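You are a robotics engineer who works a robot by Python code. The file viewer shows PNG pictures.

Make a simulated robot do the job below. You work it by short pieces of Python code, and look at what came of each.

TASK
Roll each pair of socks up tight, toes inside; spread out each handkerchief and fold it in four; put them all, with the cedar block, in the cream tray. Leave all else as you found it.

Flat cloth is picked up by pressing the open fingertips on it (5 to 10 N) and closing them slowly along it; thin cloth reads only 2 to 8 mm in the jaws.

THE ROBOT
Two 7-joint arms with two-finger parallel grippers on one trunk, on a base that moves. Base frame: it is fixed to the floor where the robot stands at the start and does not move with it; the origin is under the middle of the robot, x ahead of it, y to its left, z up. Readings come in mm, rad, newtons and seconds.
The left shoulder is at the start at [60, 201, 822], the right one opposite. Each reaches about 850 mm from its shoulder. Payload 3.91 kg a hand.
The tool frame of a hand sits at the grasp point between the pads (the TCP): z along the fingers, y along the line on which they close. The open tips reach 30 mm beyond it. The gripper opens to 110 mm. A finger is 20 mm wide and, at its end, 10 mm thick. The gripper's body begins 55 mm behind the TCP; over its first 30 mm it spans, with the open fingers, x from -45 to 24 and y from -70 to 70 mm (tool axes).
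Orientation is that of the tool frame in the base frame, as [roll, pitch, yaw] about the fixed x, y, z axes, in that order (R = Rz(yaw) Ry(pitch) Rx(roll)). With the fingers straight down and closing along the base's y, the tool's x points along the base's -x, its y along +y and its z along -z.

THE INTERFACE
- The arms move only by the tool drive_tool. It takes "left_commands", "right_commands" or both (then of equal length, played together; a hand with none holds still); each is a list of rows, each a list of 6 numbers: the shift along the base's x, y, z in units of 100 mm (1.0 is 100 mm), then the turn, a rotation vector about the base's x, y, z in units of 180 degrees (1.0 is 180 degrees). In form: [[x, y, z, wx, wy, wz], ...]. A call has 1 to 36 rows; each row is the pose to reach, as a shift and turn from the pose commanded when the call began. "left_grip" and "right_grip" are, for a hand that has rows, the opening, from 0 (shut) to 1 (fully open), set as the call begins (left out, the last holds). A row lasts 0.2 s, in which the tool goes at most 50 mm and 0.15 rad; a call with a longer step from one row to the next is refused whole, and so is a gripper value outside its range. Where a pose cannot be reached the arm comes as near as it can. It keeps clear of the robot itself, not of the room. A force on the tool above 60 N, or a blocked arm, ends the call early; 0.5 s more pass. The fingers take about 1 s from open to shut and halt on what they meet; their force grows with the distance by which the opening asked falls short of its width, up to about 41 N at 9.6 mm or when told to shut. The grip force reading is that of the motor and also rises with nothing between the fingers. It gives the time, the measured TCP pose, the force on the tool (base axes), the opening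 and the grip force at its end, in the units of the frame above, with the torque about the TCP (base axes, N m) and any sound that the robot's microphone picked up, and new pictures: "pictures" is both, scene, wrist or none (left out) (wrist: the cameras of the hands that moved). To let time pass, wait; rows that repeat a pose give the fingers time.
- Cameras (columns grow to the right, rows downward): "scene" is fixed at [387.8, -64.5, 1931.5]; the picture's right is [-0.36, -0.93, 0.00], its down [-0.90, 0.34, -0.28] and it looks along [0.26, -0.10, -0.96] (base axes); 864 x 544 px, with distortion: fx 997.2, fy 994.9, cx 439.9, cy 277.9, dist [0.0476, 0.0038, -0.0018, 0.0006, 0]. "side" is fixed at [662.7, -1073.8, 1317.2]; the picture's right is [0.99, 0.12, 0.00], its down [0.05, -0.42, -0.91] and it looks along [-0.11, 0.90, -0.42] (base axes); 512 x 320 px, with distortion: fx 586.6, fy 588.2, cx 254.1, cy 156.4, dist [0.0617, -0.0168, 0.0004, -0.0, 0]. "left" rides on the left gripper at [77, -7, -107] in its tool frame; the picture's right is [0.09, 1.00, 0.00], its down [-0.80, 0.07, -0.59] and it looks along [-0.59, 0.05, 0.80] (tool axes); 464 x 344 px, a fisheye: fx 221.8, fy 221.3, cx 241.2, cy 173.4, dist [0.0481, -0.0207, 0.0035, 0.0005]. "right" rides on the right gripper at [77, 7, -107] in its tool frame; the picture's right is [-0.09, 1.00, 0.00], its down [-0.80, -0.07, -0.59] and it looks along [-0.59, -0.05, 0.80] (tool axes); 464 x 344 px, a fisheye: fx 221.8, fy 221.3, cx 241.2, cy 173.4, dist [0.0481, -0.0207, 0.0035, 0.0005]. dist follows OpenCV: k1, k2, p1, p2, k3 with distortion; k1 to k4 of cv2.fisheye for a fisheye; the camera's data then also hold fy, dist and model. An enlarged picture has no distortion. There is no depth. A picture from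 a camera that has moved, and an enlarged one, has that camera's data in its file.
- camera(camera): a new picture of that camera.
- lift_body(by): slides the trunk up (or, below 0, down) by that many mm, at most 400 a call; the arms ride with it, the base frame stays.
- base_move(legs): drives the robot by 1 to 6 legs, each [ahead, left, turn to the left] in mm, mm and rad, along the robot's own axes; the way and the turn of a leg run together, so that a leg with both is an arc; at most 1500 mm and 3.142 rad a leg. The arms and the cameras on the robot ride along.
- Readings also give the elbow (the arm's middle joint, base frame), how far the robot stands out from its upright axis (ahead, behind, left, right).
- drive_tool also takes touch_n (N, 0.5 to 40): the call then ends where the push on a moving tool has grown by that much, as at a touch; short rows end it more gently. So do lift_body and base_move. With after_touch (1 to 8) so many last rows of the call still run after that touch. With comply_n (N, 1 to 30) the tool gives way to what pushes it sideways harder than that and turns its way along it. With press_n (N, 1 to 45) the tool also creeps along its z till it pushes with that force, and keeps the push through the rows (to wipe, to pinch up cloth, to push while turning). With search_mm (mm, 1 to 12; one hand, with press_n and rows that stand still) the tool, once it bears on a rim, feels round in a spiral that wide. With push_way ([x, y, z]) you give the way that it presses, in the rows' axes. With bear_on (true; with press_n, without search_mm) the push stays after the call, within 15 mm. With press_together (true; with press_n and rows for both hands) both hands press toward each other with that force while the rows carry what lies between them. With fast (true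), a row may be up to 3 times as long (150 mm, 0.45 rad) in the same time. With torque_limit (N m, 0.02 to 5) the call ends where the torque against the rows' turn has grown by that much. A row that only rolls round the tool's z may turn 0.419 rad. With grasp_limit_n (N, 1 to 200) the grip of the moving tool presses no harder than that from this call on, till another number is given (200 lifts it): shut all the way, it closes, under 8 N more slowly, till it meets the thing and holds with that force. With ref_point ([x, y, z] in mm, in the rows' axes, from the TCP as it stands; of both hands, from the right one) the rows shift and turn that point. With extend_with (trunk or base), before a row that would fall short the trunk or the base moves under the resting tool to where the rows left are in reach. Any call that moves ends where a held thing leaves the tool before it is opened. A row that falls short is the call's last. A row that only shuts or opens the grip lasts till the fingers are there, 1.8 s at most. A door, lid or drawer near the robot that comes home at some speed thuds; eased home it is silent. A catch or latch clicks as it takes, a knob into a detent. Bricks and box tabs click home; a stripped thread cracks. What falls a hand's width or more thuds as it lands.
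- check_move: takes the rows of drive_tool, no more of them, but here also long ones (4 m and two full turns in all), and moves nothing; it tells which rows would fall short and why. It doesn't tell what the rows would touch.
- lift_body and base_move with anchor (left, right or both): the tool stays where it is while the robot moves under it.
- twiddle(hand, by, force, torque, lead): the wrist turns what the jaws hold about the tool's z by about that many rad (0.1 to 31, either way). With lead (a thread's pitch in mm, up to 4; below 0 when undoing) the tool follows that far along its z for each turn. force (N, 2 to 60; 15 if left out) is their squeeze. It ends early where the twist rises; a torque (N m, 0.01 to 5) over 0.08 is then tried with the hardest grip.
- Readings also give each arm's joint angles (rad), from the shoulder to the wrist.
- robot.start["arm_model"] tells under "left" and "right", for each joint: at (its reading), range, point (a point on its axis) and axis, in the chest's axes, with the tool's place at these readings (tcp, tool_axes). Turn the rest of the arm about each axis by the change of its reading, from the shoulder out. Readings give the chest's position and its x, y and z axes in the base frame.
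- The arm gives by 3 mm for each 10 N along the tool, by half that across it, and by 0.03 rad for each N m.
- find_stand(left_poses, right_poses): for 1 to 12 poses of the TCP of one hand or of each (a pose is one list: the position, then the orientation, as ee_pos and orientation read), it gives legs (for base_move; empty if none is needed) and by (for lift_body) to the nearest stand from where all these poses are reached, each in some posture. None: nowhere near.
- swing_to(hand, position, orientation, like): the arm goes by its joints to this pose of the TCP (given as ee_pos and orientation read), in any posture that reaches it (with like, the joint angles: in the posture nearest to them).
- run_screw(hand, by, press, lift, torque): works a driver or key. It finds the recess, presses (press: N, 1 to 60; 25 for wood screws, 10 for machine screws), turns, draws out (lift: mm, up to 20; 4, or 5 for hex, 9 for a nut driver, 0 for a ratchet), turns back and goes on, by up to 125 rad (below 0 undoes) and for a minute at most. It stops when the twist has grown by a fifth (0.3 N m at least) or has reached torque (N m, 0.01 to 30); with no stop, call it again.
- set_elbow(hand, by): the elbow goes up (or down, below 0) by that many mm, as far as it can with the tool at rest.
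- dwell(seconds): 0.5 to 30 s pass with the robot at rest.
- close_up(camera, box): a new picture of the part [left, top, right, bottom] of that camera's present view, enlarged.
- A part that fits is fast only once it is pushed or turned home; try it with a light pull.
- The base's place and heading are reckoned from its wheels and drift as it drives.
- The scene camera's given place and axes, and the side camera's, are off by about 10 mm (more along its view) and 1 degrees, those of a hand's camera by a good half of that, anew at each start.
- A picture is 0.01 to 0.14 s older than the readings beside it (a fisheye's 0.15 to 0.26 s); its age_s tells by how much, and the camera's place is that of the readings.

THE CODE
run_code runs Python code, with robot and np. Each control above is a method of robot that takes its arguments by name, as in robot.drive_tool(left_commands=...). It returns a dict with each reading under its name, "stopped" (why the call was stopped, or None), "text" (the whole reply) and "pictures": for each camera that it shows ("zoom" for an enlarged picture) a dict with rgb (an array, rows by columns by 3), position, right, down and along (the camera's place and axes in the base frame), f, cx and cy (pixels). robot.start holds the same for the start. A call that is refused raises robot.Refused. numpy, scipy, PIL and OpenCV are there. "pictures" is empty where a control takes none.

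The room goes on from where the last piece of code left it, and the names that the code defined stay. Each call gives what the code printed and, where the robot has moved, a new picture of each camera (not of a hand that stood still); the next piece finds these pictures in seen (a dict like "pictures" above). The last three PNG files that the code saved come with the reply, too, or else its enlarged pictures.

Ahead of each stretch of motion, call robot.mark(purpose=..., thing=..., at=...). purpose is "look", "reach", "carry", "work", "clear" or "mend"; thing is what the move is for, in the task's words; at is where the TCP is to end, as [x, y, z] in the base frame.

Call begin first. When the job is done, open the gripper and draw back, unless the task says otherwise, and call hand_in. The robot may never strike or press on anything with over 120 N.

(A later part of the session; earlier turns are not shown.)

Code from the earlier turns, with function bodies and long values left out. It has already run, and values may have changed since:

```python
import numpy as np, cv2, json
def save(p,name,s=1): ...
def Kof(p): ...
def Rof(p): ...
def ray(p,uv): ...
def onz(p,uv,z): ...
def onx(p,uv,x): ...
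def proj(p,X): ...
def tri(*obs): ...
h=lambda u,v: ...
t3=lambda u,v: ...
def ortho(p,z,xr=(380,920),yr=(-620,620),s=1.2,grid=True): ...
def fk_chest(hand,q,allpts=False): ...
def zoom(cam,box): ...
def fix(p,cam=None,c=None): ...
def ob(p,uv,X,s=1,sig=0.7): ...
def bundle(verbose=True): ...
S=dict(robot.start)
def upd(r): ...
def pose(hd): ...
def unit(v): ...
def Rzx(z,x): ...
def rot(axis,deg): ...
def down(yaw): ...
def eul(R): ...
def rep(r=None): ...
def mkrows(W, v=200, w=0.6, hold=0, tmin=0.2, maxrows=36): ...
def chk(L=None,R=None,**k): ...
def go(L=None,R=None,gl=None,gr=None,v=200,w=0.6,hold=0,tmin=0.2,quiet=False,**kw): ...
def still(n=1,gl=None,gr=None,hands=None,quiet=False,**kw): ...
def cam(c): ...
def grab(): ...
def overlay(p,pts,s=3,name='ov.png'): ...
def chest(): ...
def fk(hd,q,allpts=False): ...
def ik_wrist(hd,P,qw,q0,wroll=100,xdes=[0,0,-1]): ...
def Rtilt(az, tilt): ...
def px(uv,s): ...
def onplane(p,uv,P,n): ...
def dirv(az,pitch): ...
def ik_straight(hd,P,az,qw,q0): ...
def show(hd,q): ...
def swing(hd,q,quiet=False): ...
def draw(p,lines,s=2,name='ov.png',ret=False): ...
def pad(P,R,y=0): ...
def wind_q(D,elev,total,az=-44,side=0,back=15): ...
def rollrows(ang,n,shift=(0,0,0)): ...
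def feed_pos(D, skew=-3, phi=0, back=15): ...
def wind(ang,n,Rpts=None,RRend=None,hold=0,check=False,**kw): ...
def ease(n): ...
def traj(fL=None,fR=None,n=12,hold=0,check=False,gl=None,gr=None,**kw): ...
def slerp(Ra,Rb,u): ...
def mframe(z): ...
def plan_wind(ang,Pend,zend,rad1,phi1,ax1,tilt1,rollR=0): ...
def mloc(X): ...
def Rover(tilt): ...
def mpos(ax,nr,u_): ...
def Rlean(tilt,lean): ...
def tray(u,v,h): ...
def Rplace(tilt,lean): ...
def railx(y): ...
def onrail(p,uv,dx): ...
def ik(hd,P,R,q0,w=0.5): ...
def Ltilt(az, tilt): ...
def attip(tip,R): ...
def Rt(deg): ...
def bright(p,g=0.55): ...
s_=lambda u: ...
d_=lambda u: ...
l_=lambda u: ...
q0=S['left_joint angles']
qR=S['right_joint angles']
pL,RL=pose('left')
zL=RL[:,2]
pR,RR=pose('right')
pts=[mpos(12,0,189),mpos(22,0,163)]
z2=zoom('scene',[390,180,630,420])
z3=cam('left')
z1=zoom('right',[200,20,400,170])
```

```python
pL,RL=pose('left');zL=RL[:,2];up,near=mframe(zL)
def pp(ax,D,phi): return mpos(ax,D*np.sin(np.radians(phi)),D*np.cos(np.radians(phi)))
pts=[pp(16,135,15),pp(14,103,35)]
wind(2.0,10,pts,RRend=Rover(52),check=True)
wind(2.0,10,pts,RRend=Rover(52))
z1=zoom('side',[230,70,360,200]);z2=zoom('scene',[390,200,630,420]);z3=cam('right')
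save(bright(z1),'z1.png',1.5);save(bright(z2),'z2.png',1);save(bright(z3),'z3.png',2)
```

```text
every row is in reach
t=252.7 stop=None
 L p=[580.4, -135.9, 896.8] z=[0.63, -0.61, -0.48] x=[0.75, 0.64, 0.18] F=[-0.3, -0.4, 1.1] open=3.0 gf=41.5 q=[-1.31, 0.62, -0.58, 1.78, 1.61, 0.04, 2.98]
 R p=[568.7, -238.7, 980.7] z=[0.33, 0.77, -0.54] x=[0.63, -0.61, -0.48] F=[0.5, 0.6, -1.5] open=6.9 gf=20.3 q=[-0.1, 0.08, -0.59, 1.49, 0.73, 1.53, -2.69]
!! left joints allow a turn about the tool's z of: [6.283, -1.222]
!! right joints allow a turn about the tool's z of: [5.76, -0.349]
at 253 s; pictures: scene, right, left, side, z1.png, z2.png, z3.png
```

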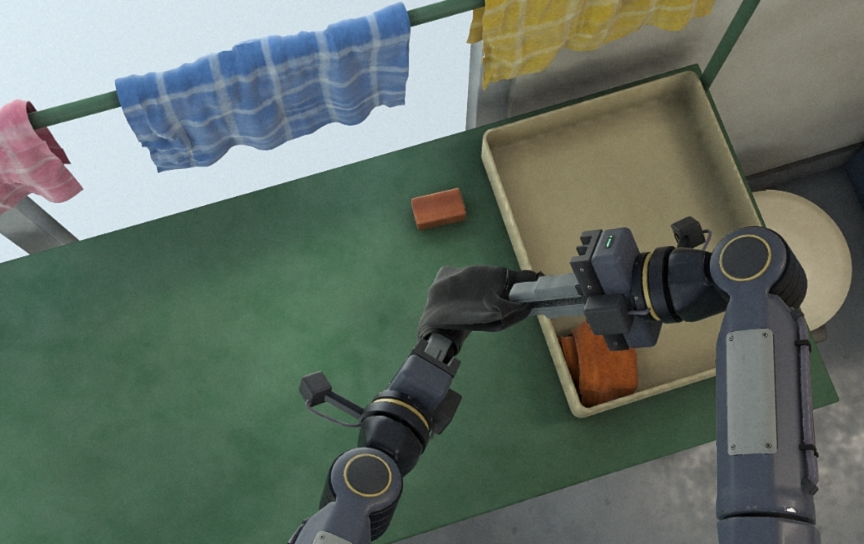

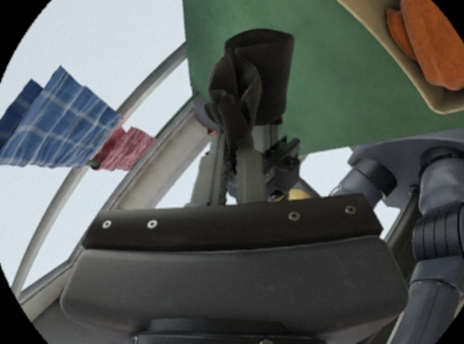

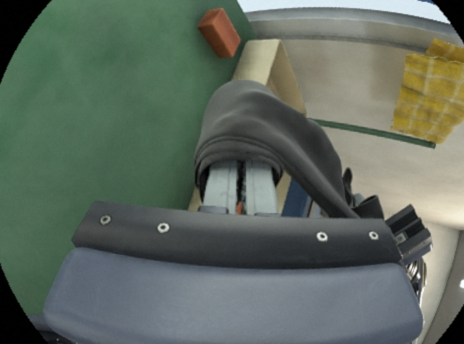

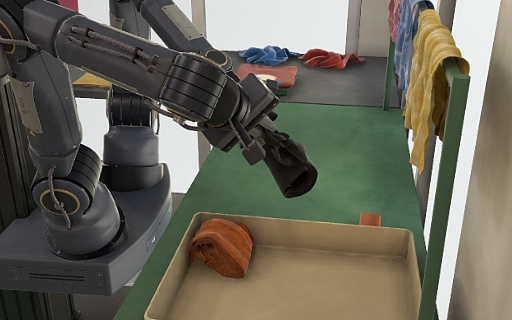

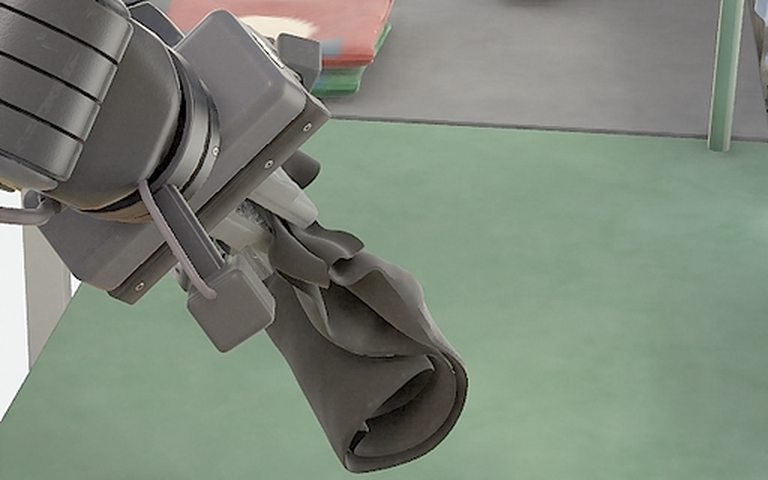

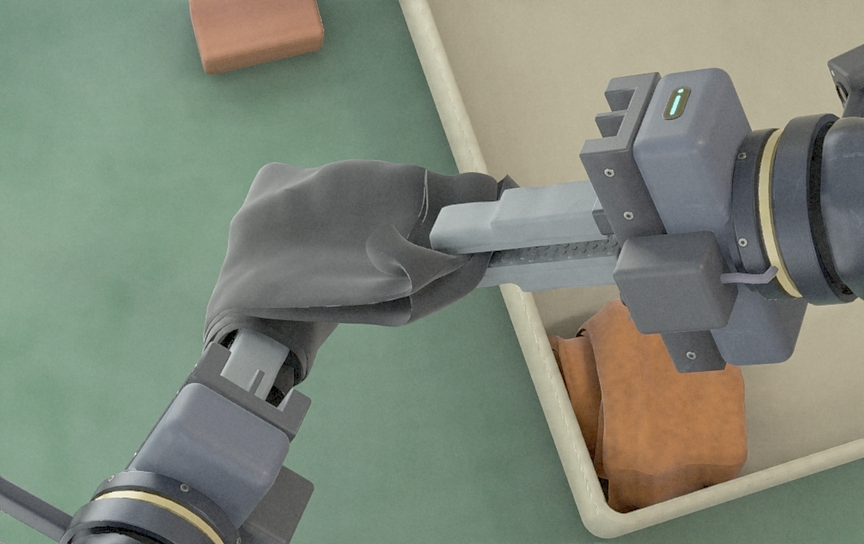

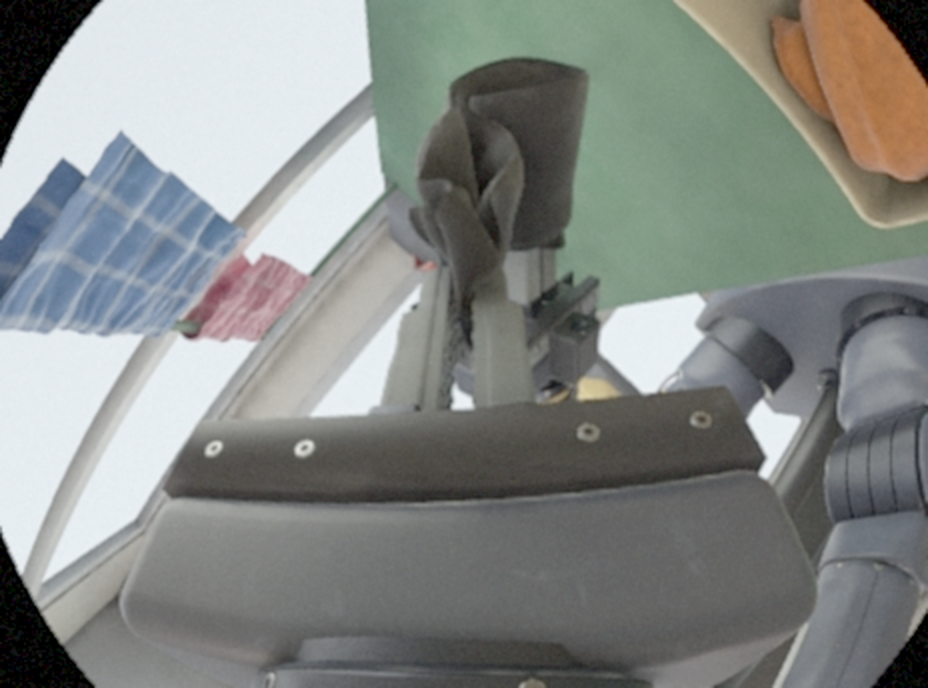

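```python
pL,RL=pose('left');zL=RL[:,2];up,near=mframe(zL)
pts=[pp(14,82,53),pp(14,61,75)]
wind(1.0,7,pts,RRend=Rover(52),check=True)
wind(1.0,7,pts,RRend=Rover(52))
z1=zoom('side',[230,100,340,210]);z2=zoom('scene',[390,230,630,430]);z3=cam('left')
save(bright(z1),'z1.png',1.5);save(bright(z2),'z2.png',1);save(bright(z3),'z3.png',2)
```

```text
every row is in reach
t=254.7 stop=None
 L p=[579.9, -136.7, 895.9] z=[0.63, -0.61, -0.48] x=[0.23, 0.74, -0.63] F=[-2.7, -1.3, -0.1] open=3.0 gf=40.8 q=[-1.25, 0.61, -0.5, 1.78, 2.53, 0.0, 3.03]
 R p=[544.3, -214.5, 919.6] z=[0.33, 0.77, -0.54] x=[0.63, -0.61, -0.48] F=[3.3, 1.9, 0.5] open=7.3 gf=21.4 q=[-0.1, 0.03, -0.58, 1.75, 0.72, 1.36, -2.83]
!! left joints allow a turn about the tool's z of: [6.283, -0.175]
!! right joints allow a turn about the tool's z of: [5.76, -0.175]
at 256 s; pictures: scene, right, left, side, z1.png, z2.png, z3.png
```

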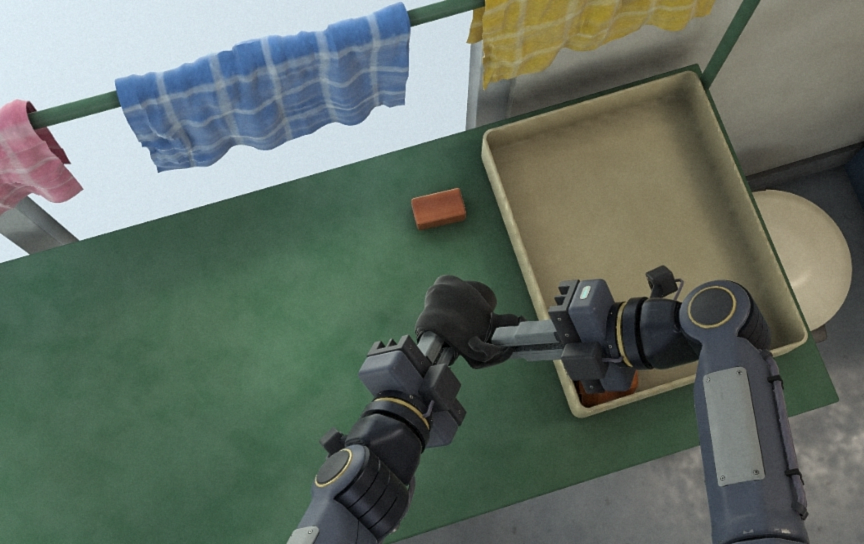

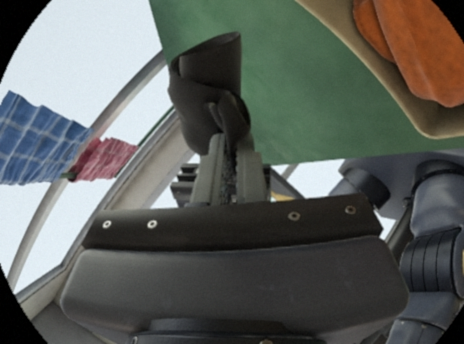

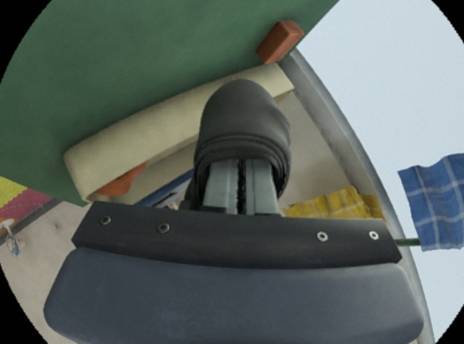

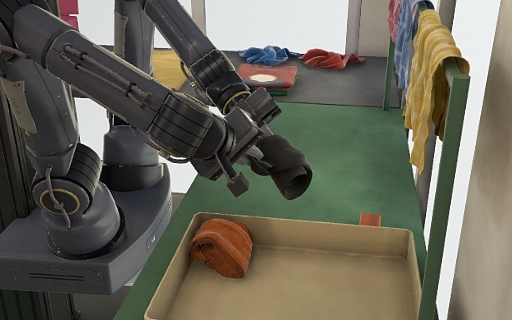

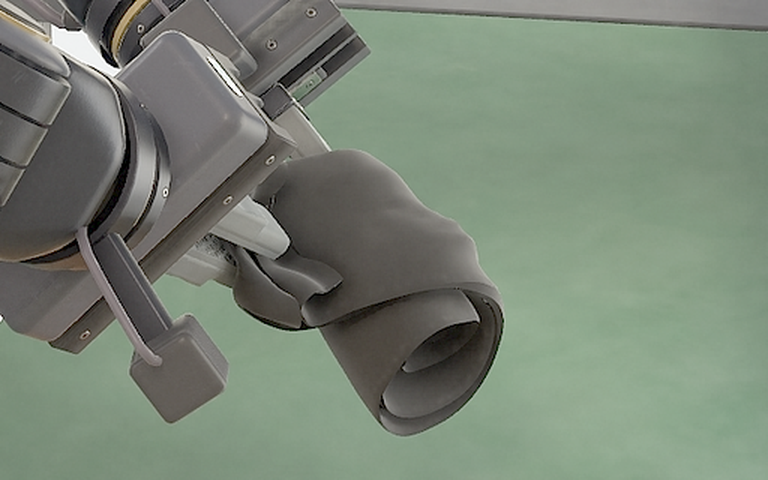

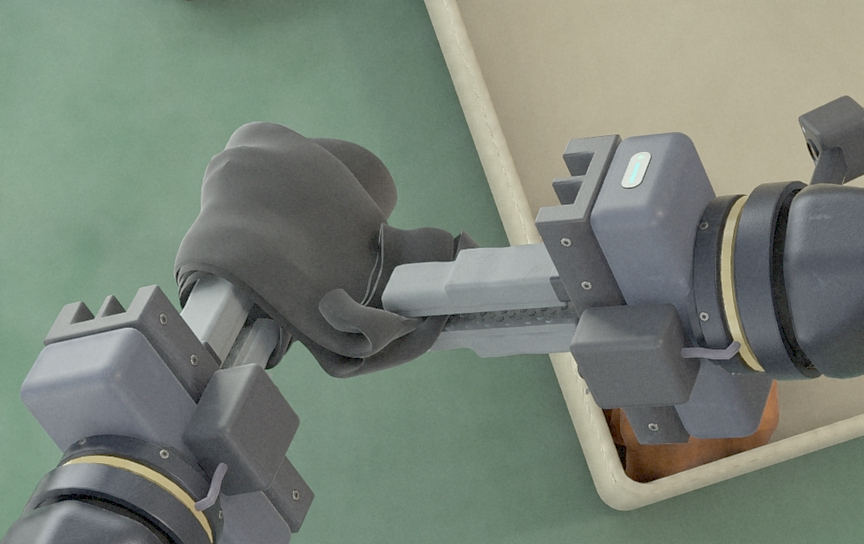

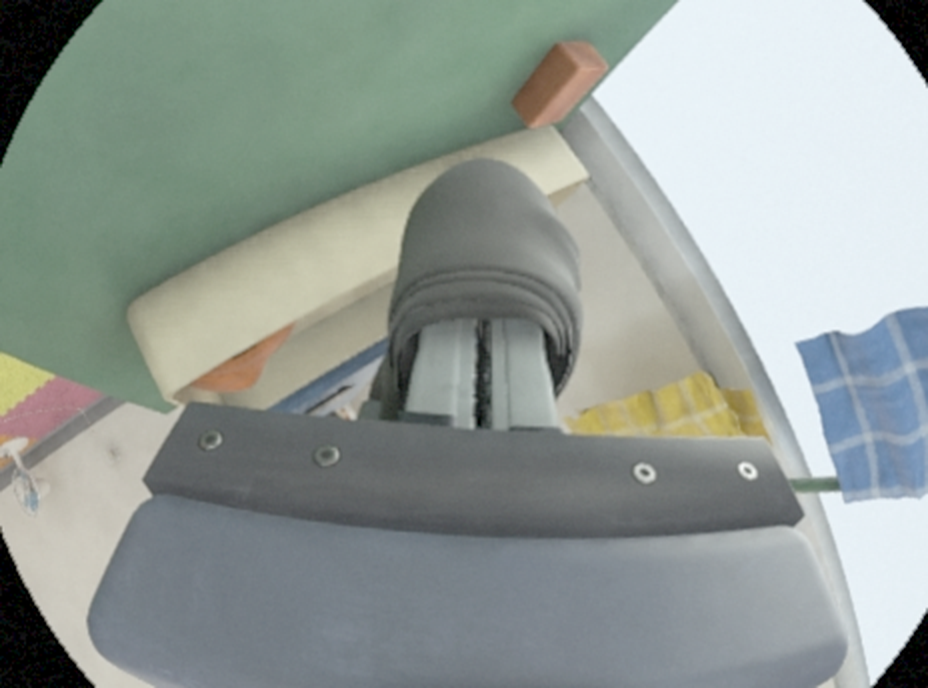

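```python
pL,RL=pose('left');zL=RL[:,2];up,near=mframe(zL);pR,RR=pose('right')
p1=pR-4*near*0+np.array([0,0,-6.]);p2=pR-55*RR[:,2]+8*up+10*zL
r=chk(R=[(p2,RR)])
robot.mark(purpose='clear',thing='black socks (let go of the cuffs)',at=[float(x) for x in p2])
still(3,gr=45,quiet=True)
go(R=[(p2,RR)],v=110)
z1=zoom('side',[230,110,340,220]);z2=zoom('scene',[390,240,630,440]);z3=cam('right')
save(bright(z1),'z1.png',1.5);save(bright(z2),'z2.png',1);save(bright(z3),'z3.png',2)
```

```text
3 rows: every row is in reach
t=261.1 stop=None
 L p=[580.8, -136.2, 896.4] z=[0.63, -0.61, -0.48] x=[0.23, 0.74, -0.63] F=[0.8, 0.7, 0.1] open=3.0 gf=41.5 q=[-1.24, 0.6, -0.49, 1.78, 2.52, -0.0, 3.03]
 R p=[534.3, -267.1, 951.6] z=[0.33, 0.77, -0.54] x=[0.63, -0.61, -0.48] F=[-0.9, -0.3, -0.2] open=45.2 gf=0.1 q=[-0.02, 0.04, -0.64, 1.59, 0.72, 1.57, -2.83]
at 262 s; pictures: scene, right, side, z1.png, z2.png, z3.png
```

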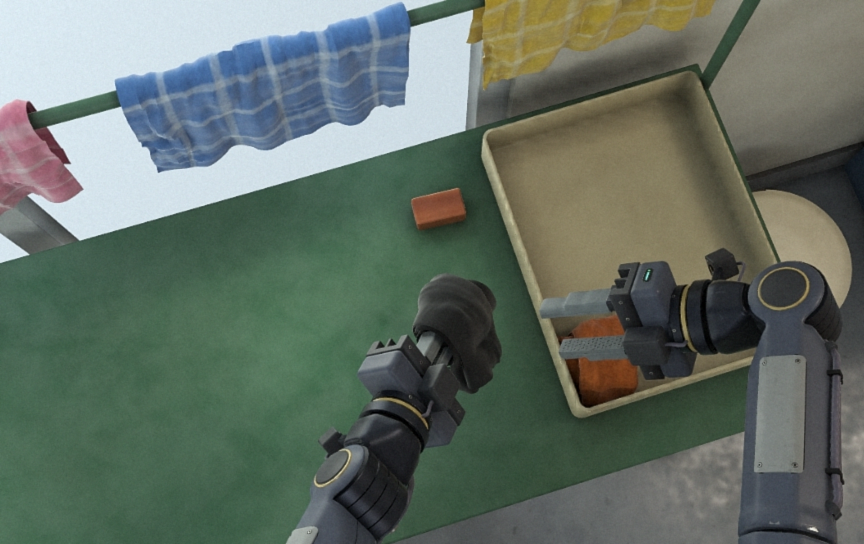

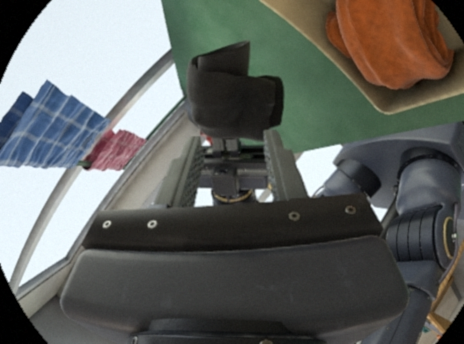

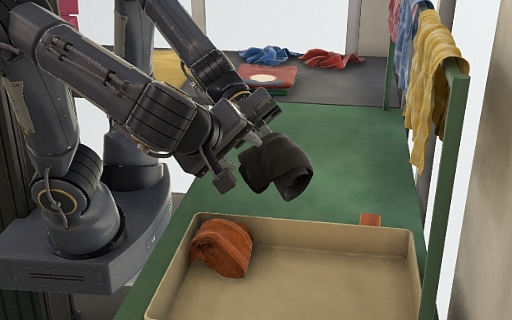

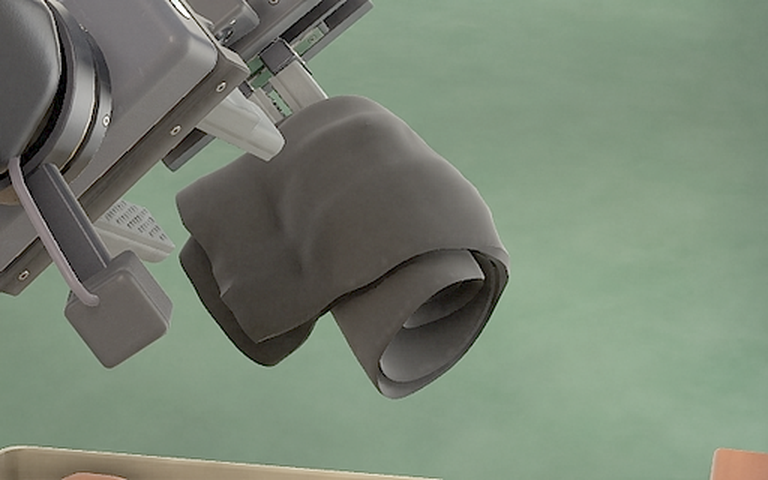

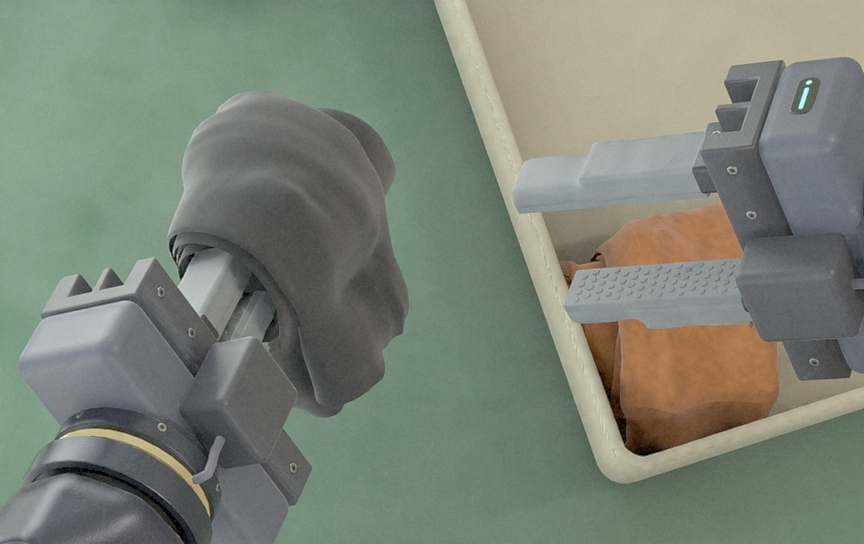

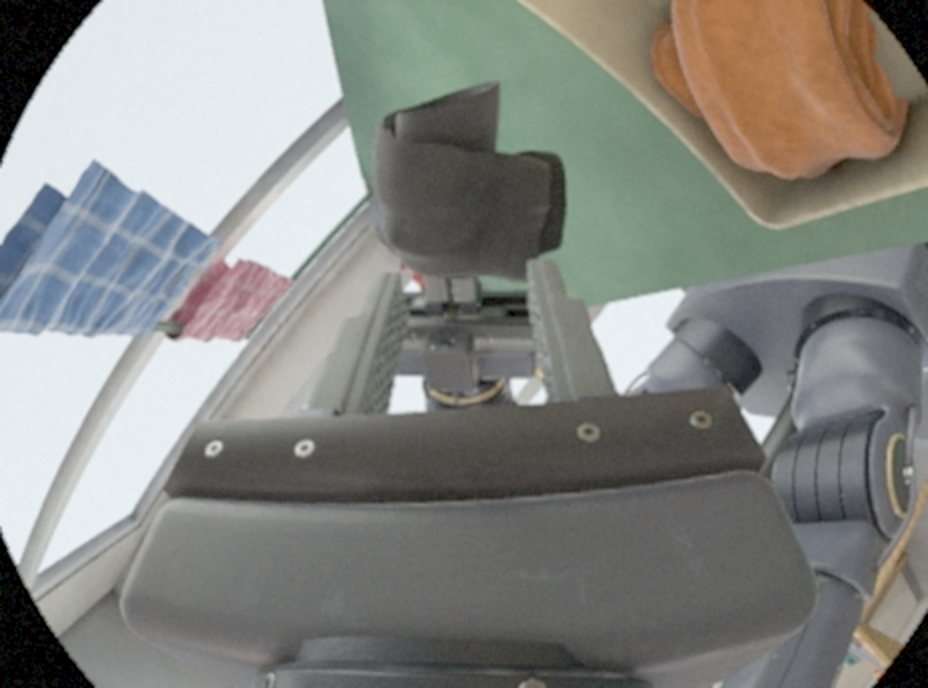

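```python
A=fix(z1);B=fix(z3);C=fix(z2)
pL,RL=pose('left');zL=RL[:,2];up,near=mframe(zL)
for nm,a,b in[('top cuff outer corner',(255,342),(548,155)),('low cuff outer',(268,365),(563,165)),('heel tip',(393,398),(498,83)),('top cuff inner corner',(177,198),(548,250)),('leg edge far',(505,255),(383,122))]:
    X,e=tri((A,px(a,1.5)),(B,px(b,2)));print(nm,X,e,mloc(X))
# overlay rings round the mandrel axis
def ring(ax,r): return [mpos(ax,r*np.sin(t),r*np.cos(t)) for t in np.linspace(0,2*np.pi,25)]
draw(z1,[ring(-25,27),ring(30,27),ring(48,27),ring(75,27),[mpos(-55,0,0),mpos(30,0,0)]],1.5,'z1.png')
draw(z2,[ring(-25,27),ring(30,27),ring(48,27),ring(75,27),[mpos(-55,0,0),mpos(30,0,0)]],1,'z2.png')
draw(z3,[ring(-25,27),ring(30,27),ring(48,27),ring(75,27),[mpos(-55,0,0),mpos(30,0,0)]],2.5,'z3.png')
```

```text
top cuff outer corner [ 559.2 -211.7  851.6] [0.6, 0.6] [ 54.  69. -21.]
low cuff outer [ 555.4 -130.8  799.4] [1.2, 1.2] [ 28.  14. -96.]
heel tip [ 612.6 -185.7  816.8] [1.0, 1.0] [ 89.  13. -42.]
top cuff inner corner [ 520.3 -124.5  863.4] [9.4, 9.4] [-29.  34. -54.]
leg edge far [ 654.8 -159.   870.7] [1.2, 1.2] [ 73. -35.  11.]
at 262 s; pictures: z1.png, z2.png, z3.png
```

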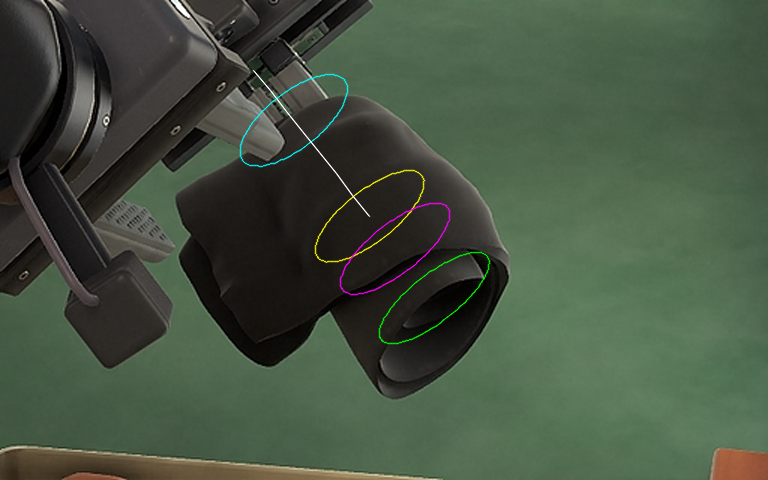

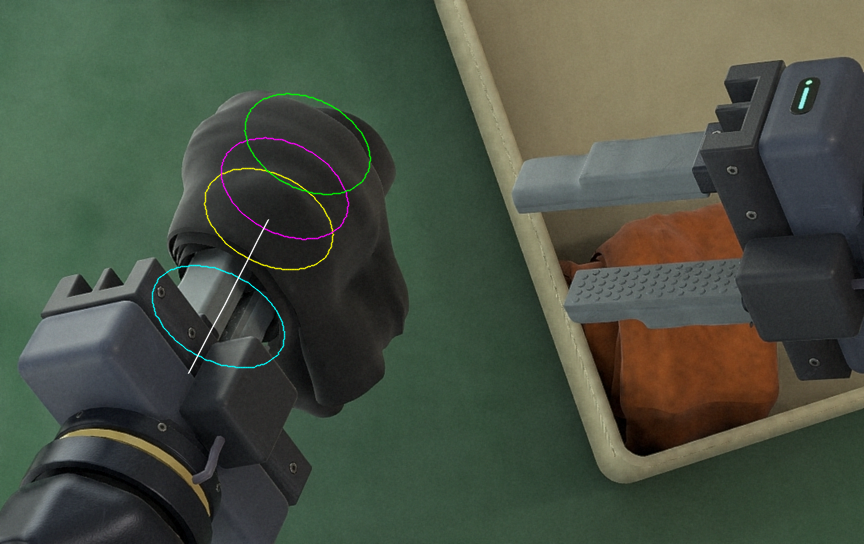

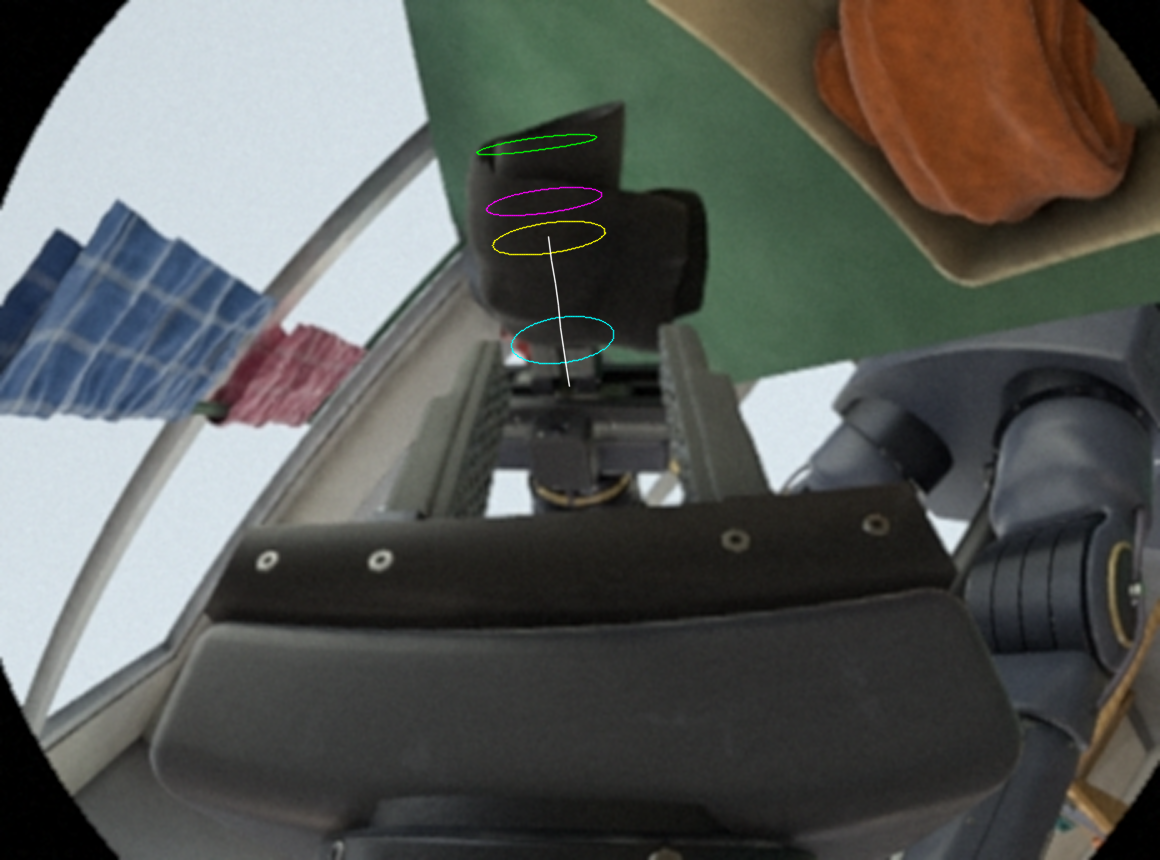

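```python
qR=S['right_joint angles']
for tilt in(10,20,30):
    for lean in(0,-8):
        Rr=Rlean(tilt,lean)
        for back in(12,85):
            P=mpos(48,0,0)-back*Rr[:,2];q,e=ik('right',P,Rr,qR);print(tilt,lean,back,P.round(0),Rr[:,2].round(2),q.round(2),round(e,1))
```

```text
10 0 12 [ 614. -171.  883.] [-0.22  0.46 -0.86] [-0.31  0.54 -0.61  1.21  0.37  1.74 -2.55] 0.0
10 0 85 [ 630. -204.  946.] [-0.22  0.46 -0.86] [-0.03  0.55 -0.23  0.89  0.23  1.96 -2.4 ] 0.0
10 -8 12 [ 612. -170.  884.] [-0.13  0.37 -0.92] [-0.39  0.47 -0.63  1.28  0.28  1.6  -2.53] 0.0
10 -8 85 [ 622. -197.  951.] [-0.13  0.37 -0.92] [-0.34  0.5  -0.66  1.01  0.31  1.85 -2.52] 0.0
20 0 12 [ 612. -172.  883.] [-0.09  0.56 -0.82] [-0.27  0.45 -0.59  1.33  0.46  1.6  -2.58] 0.0
20 0 85 [ 618. -213.  943.] [-0.09  0.56 -0.82] [-0.2   0.47 -0.61  1.07  0.48  1.84 -2.56] 0.0
20 -8 12 [ 611. -171.  884.] [-0.    0.48 -0.88] [-0.35  0.38 -0.59  1.4   0.36  1.47 -2.57] 0.0
20 -8 85 [ 611. -206.  948.] [-0.    0.48 -0.88] [-0.3   0.37 -0.61  1.18  0.36  1.69 -2.55] 0.0
30 0 12 [ 610. -173.  882.] [ 0.05  0.65 -0.76] [-0.23  0.37 -0.57  1.45  0.55  1.47 -2.64] 0.0
30 0 85 [ 607. -221.  938.] [ 0.05  0.65 -0.76] [-0.16  0.35 -0.59  1.25  0.55  1.69 -2.61] 0.0
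30 -8 12 [ 609. -172.  883.] [ 0.13  0.57 -0.81] [-0.29  0.3  -0.56  1.51  0.46  1.33 -2.64] 0.0
30 -8 85 [ 600. -214.  942.] [ 0.13  0.57 -0.81] [-0.24  0.26 -0.58  1.34  0.43  1.55 -2.61] 0.0
at 262 s; pictures: none, as the robot has not moved
```

```python
Rc=Rlean(15,-3)
Pc=mpos(48,1,-3)-12*Rc[:,2]
W=[(Pc-72*Rc[:,2]+10*near,slerp(pose('right')[1],Rc,.8)),(Pc-40*Rc[:,2],Rc),(Pc,Rc)]
r=chk(R=W)
if 'every' in r['text']:
    robot.mark(purpose='reach',thing='rolled black socks (take from the left fingers)',at=[float(x) for x in Pc])
    go(R=W,gr=108,v=120)
z1=zoom('side',[230,110,340,220]);z2=zoom('scene',[390,220,630,420]);z3=cam('right')
save(bright(z1),'z1.png',1.5);save(bright(z2),'z2.png',1);save(bright(z3),'z3.png',2)
```

```text
8 rows: every row is in reach
t=267.0 stop=None
 L p=[580.9, -136.2, 896.6] z=[0.63, -0.61, -0.48] x=[0.23, 0.74, -0.63] F=[0.7, 0.7, 0.2] open=3.0 gf=41.0 q=[-1.24, 0.6, -0.49, 1.78, 2.52, -0.01, 3.03]
 R p=[610.3, -170.6, 880.6] z=[-0.13, 0.48, -0.87] x=[0.64, -0.63, -0.44] F=[0.2, -0.1, 0.3] open=107.9 gf=0.1 q=[-0.29, 0.45, -0.55, 1.31, 0.35, 1.6, -2.53]
at 267 s; pictures: scene, right, side, z1.png, z2.png, z3.png
```

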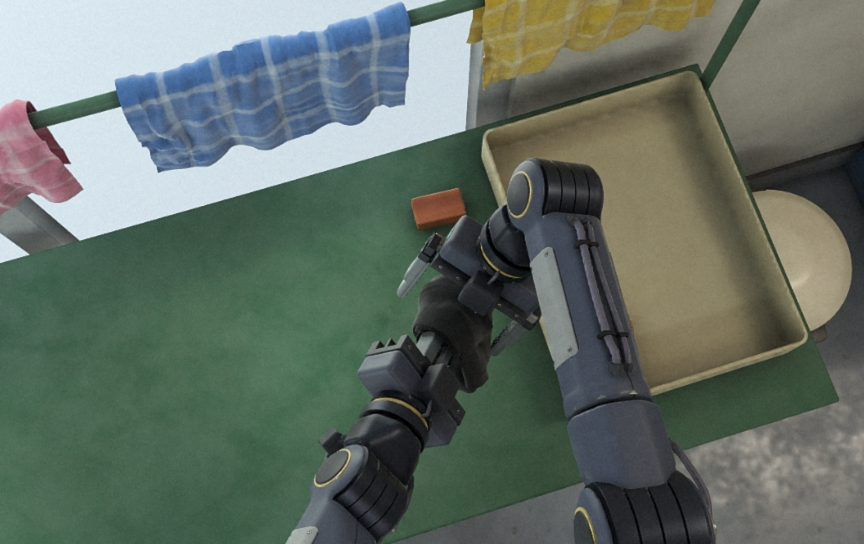

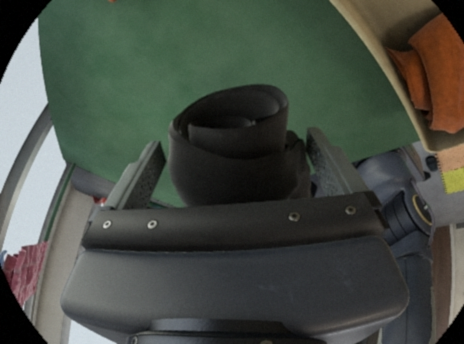

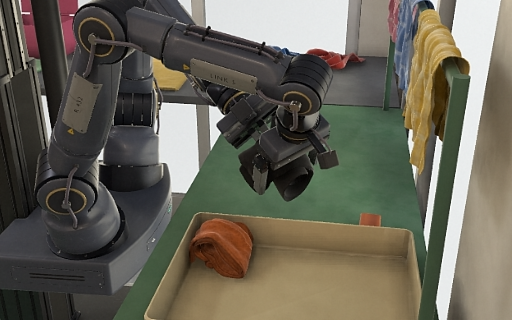

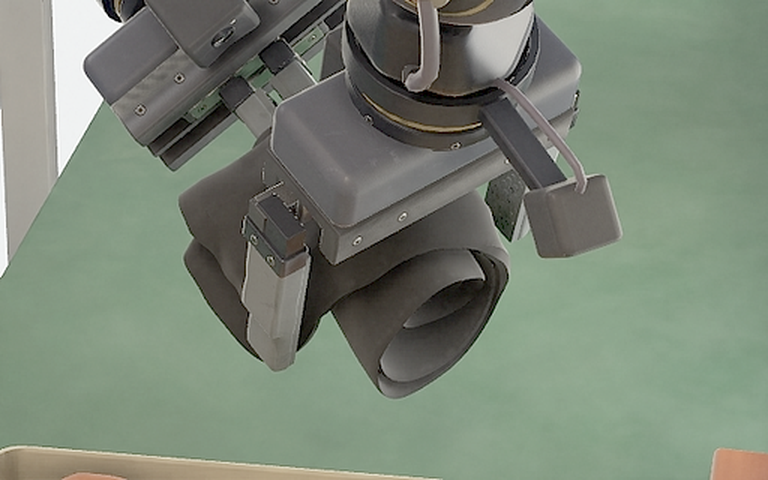

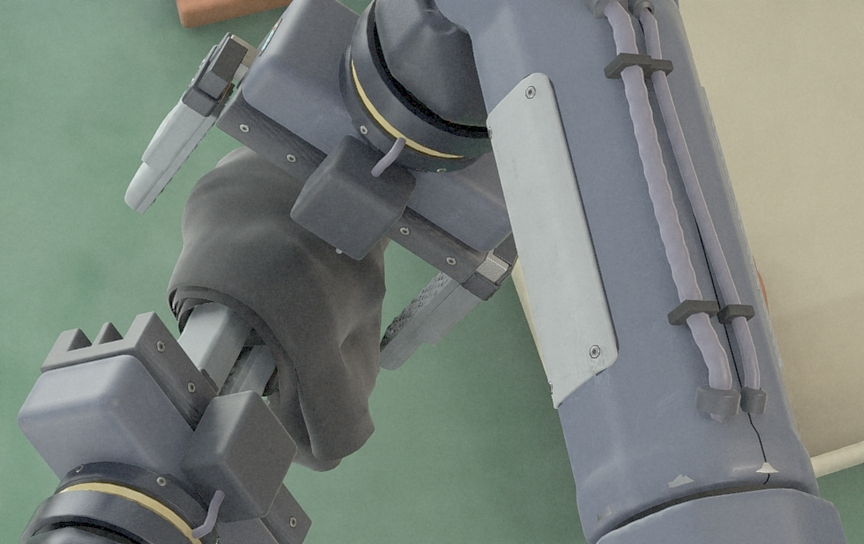

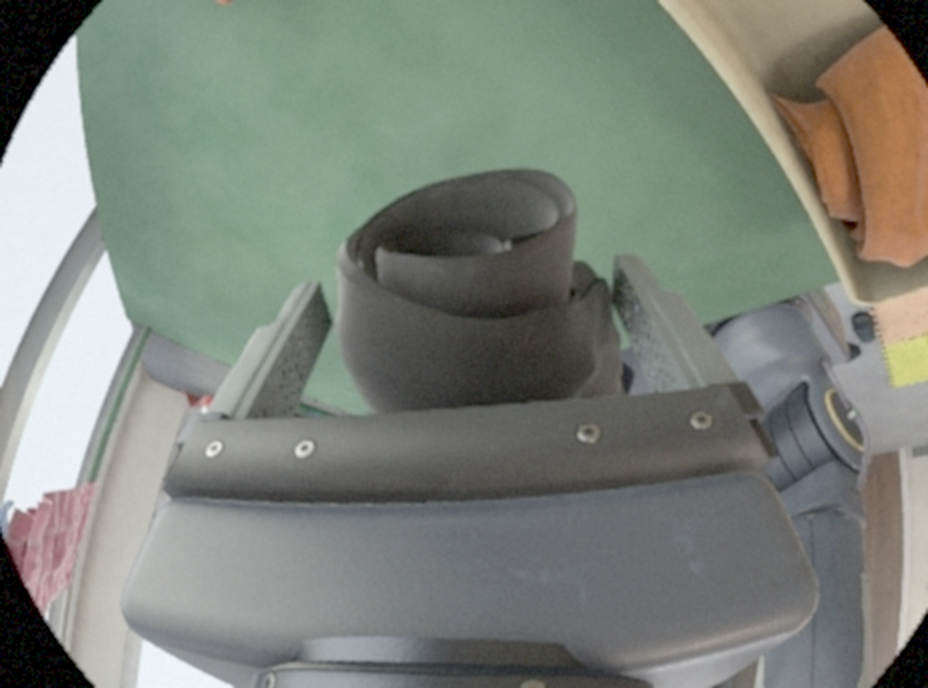

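```python
robot.mark(purpose='work',thing='rolled black socks (take from the left fingers)',at=[float(x) for x in Pc])
still(1,gr=17)
z1=zoom('side',[230,110,340,220]);z2=zoom('scene',[390,220,630,420]);z3=cam('right')
save(bright(z1),'z1.png',1.5);save(bright(z2),'z2.png',1);save(bright(z3),'z3.png',2)
```

```text
t=270.0 stop=None
 L p=[580.8, -133.7, 898.2] z=[0.63, -0.61, -0.48] x=[0.23, 0.74, -0.63] F=[-1.4, 8.0, 4.4] open=3.0 gf=40.9 q=[-1.25, 0.6, -0.5, 1.78, 2.52, -0.01, 3.03]
 R p=[610.8, -172.9, 879.1] z=[-0.12, 0.47, -0.87] x=[0.64, -0.63, -0.43] F=[1.9, -7.3, 0.2] open=23.4 gf=29.3 q=[-0.28, 0.44, -0.55, 1.31, 0.34, 1.6, -2.53]
at 271 s; pictures: scene, right, side, z1.png, z2.png, z3.png
```

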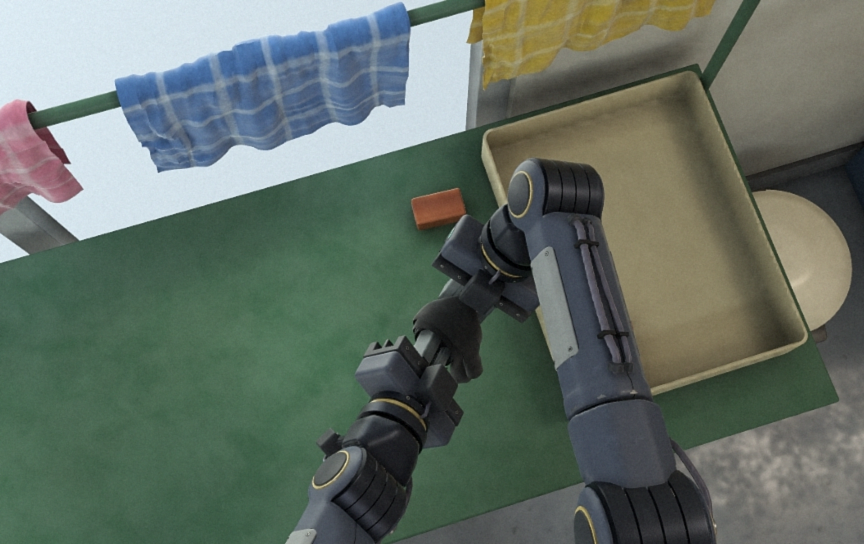

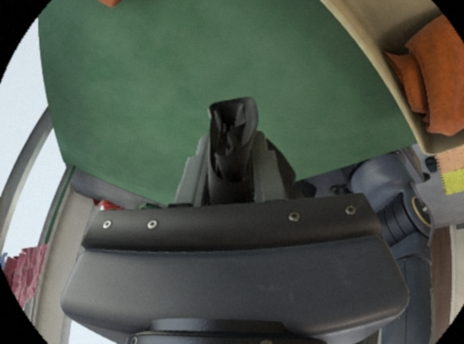

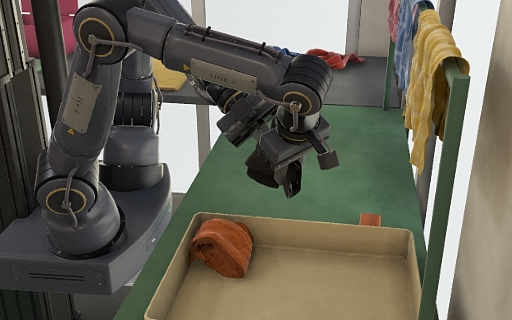

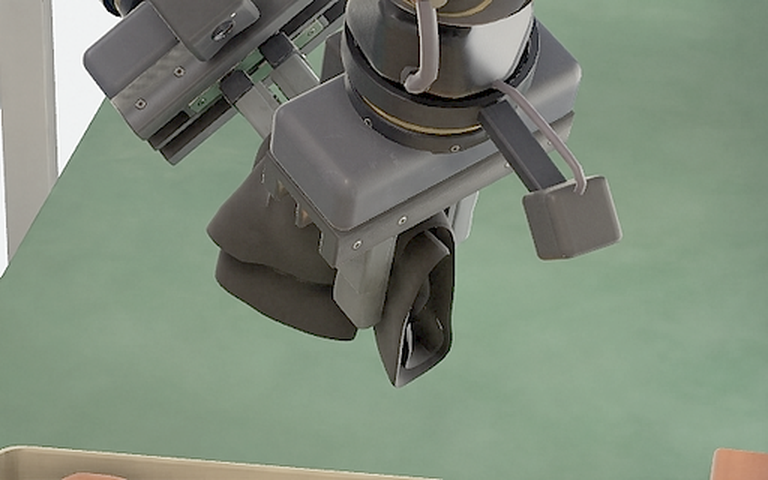

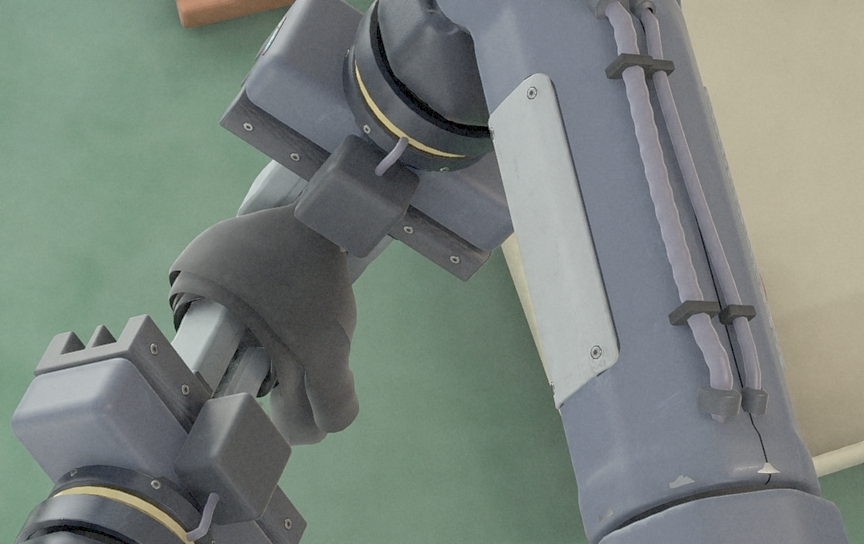

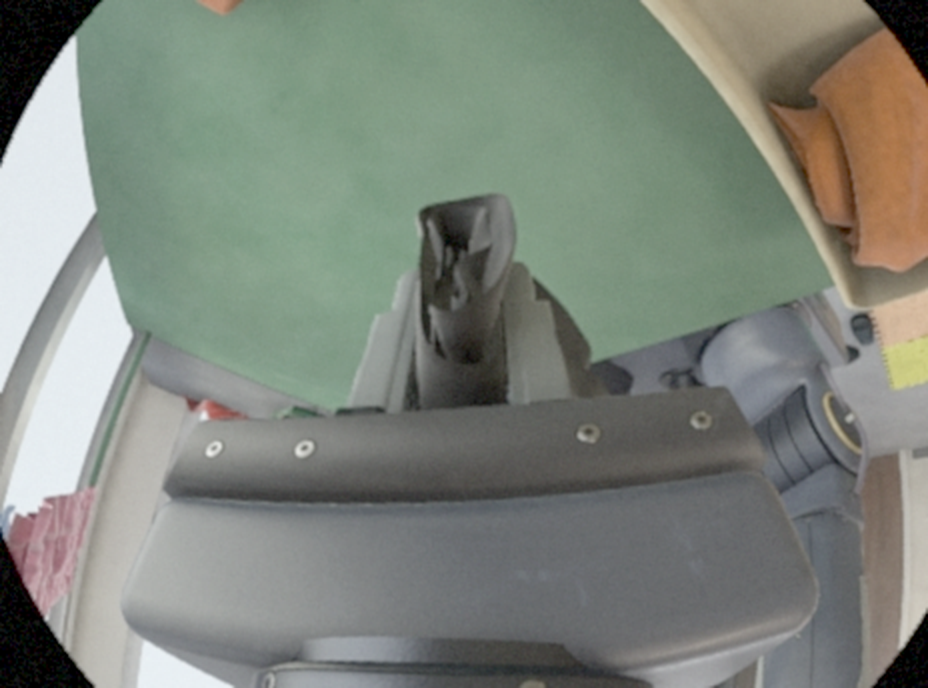

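```python
robot.mark(purpose='clear',thing='rolled black socks (draw the left fingers out of the core)',at=[float(x) for x in pL-85*zL])
still(1,gl=13)
still(1,gl=9)
pLn,RLn=pose('left')
go(L=[(pL-25*zL,RL@rot([0,0,1],8))],v=50)
z1=zoom('side',[230,110,340,220]);z2=zoom('scene',[370,240,610,440]);z3=cam('left')
save(bright(z1),'z1.png',1.5);save(bright(z2),'z2.png',1);save(bright(z3),'z3.png',2)
```

```text
t=276.4 stop=None
 L p=[581.6, -133.2, 898.4] z=[0.63, -0.61, -0.48] x=[0.23, 0.74, -0.63] F=[-1.2, 8.6, 4.5] open=6.6 gf=0.1 q=[-1.25, 0.6, -0.5, 1.78, 2.52, -0.01, 3.03]
 R p=[611.3, -173.0, 879.2] z=[-0.12, 0.47, -0.87] x=[0.64, -0.63, -0.43] F=[1.6, -7.5, 0.3] open=23.8 gf=25.1 q=[-0.28, 0.45, -0.54, 1.31, 0.34, 1.6, -2.54]
t=277.1 stop=None
 L p=[580.9, -133.5, 898.4] z=[0.64, -0.6, -0.48] x=[0.22, 0.74, -0.63] F=[-0.3, 8.8, 4.3] open=5.3 gf=0.1 q=[-1.26, 0.6, -0.52, 1.78, 2.53, -0.01, 3.03]
 R p=[611.0, -173.1, 879.3] z=[-0.12, 0.47, -0.87] x=[0.64, -0.63, -0.43] F=[0.7, -7.5, 0.3] open=23.1 gf=24.1 q=[-0.28, 0.45, -0.54, 1.31, 0.34, 1.6, -2.54]
t=278.5 stop=None
 L p=[567.4, -123.2, 906.4] z=[0.62, -0.61, -0.49] x=[0.34, 0.77, -0.54] F=[6.0, -0.1, -2.0] open=7.3 gf=0.0 q=[-1.26, 0.53, -0.49, 1.83, 2.44, -0.03, 2.95]
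 R p=[609.4, -169.1, 881.3] z=[-0.13, 0.48, -0.87] x=[0.65, -0.62, -0.44] F=[-5.7, 1.0, 2.1] open=19.1 gf=7.3 q=[-0.29, 0.44, -0.54, 1.31, 0.34, 1.61, -2.53]
at 279 s; pictures: scene, right, left, side, z1.png, z2.png, z3.png
```

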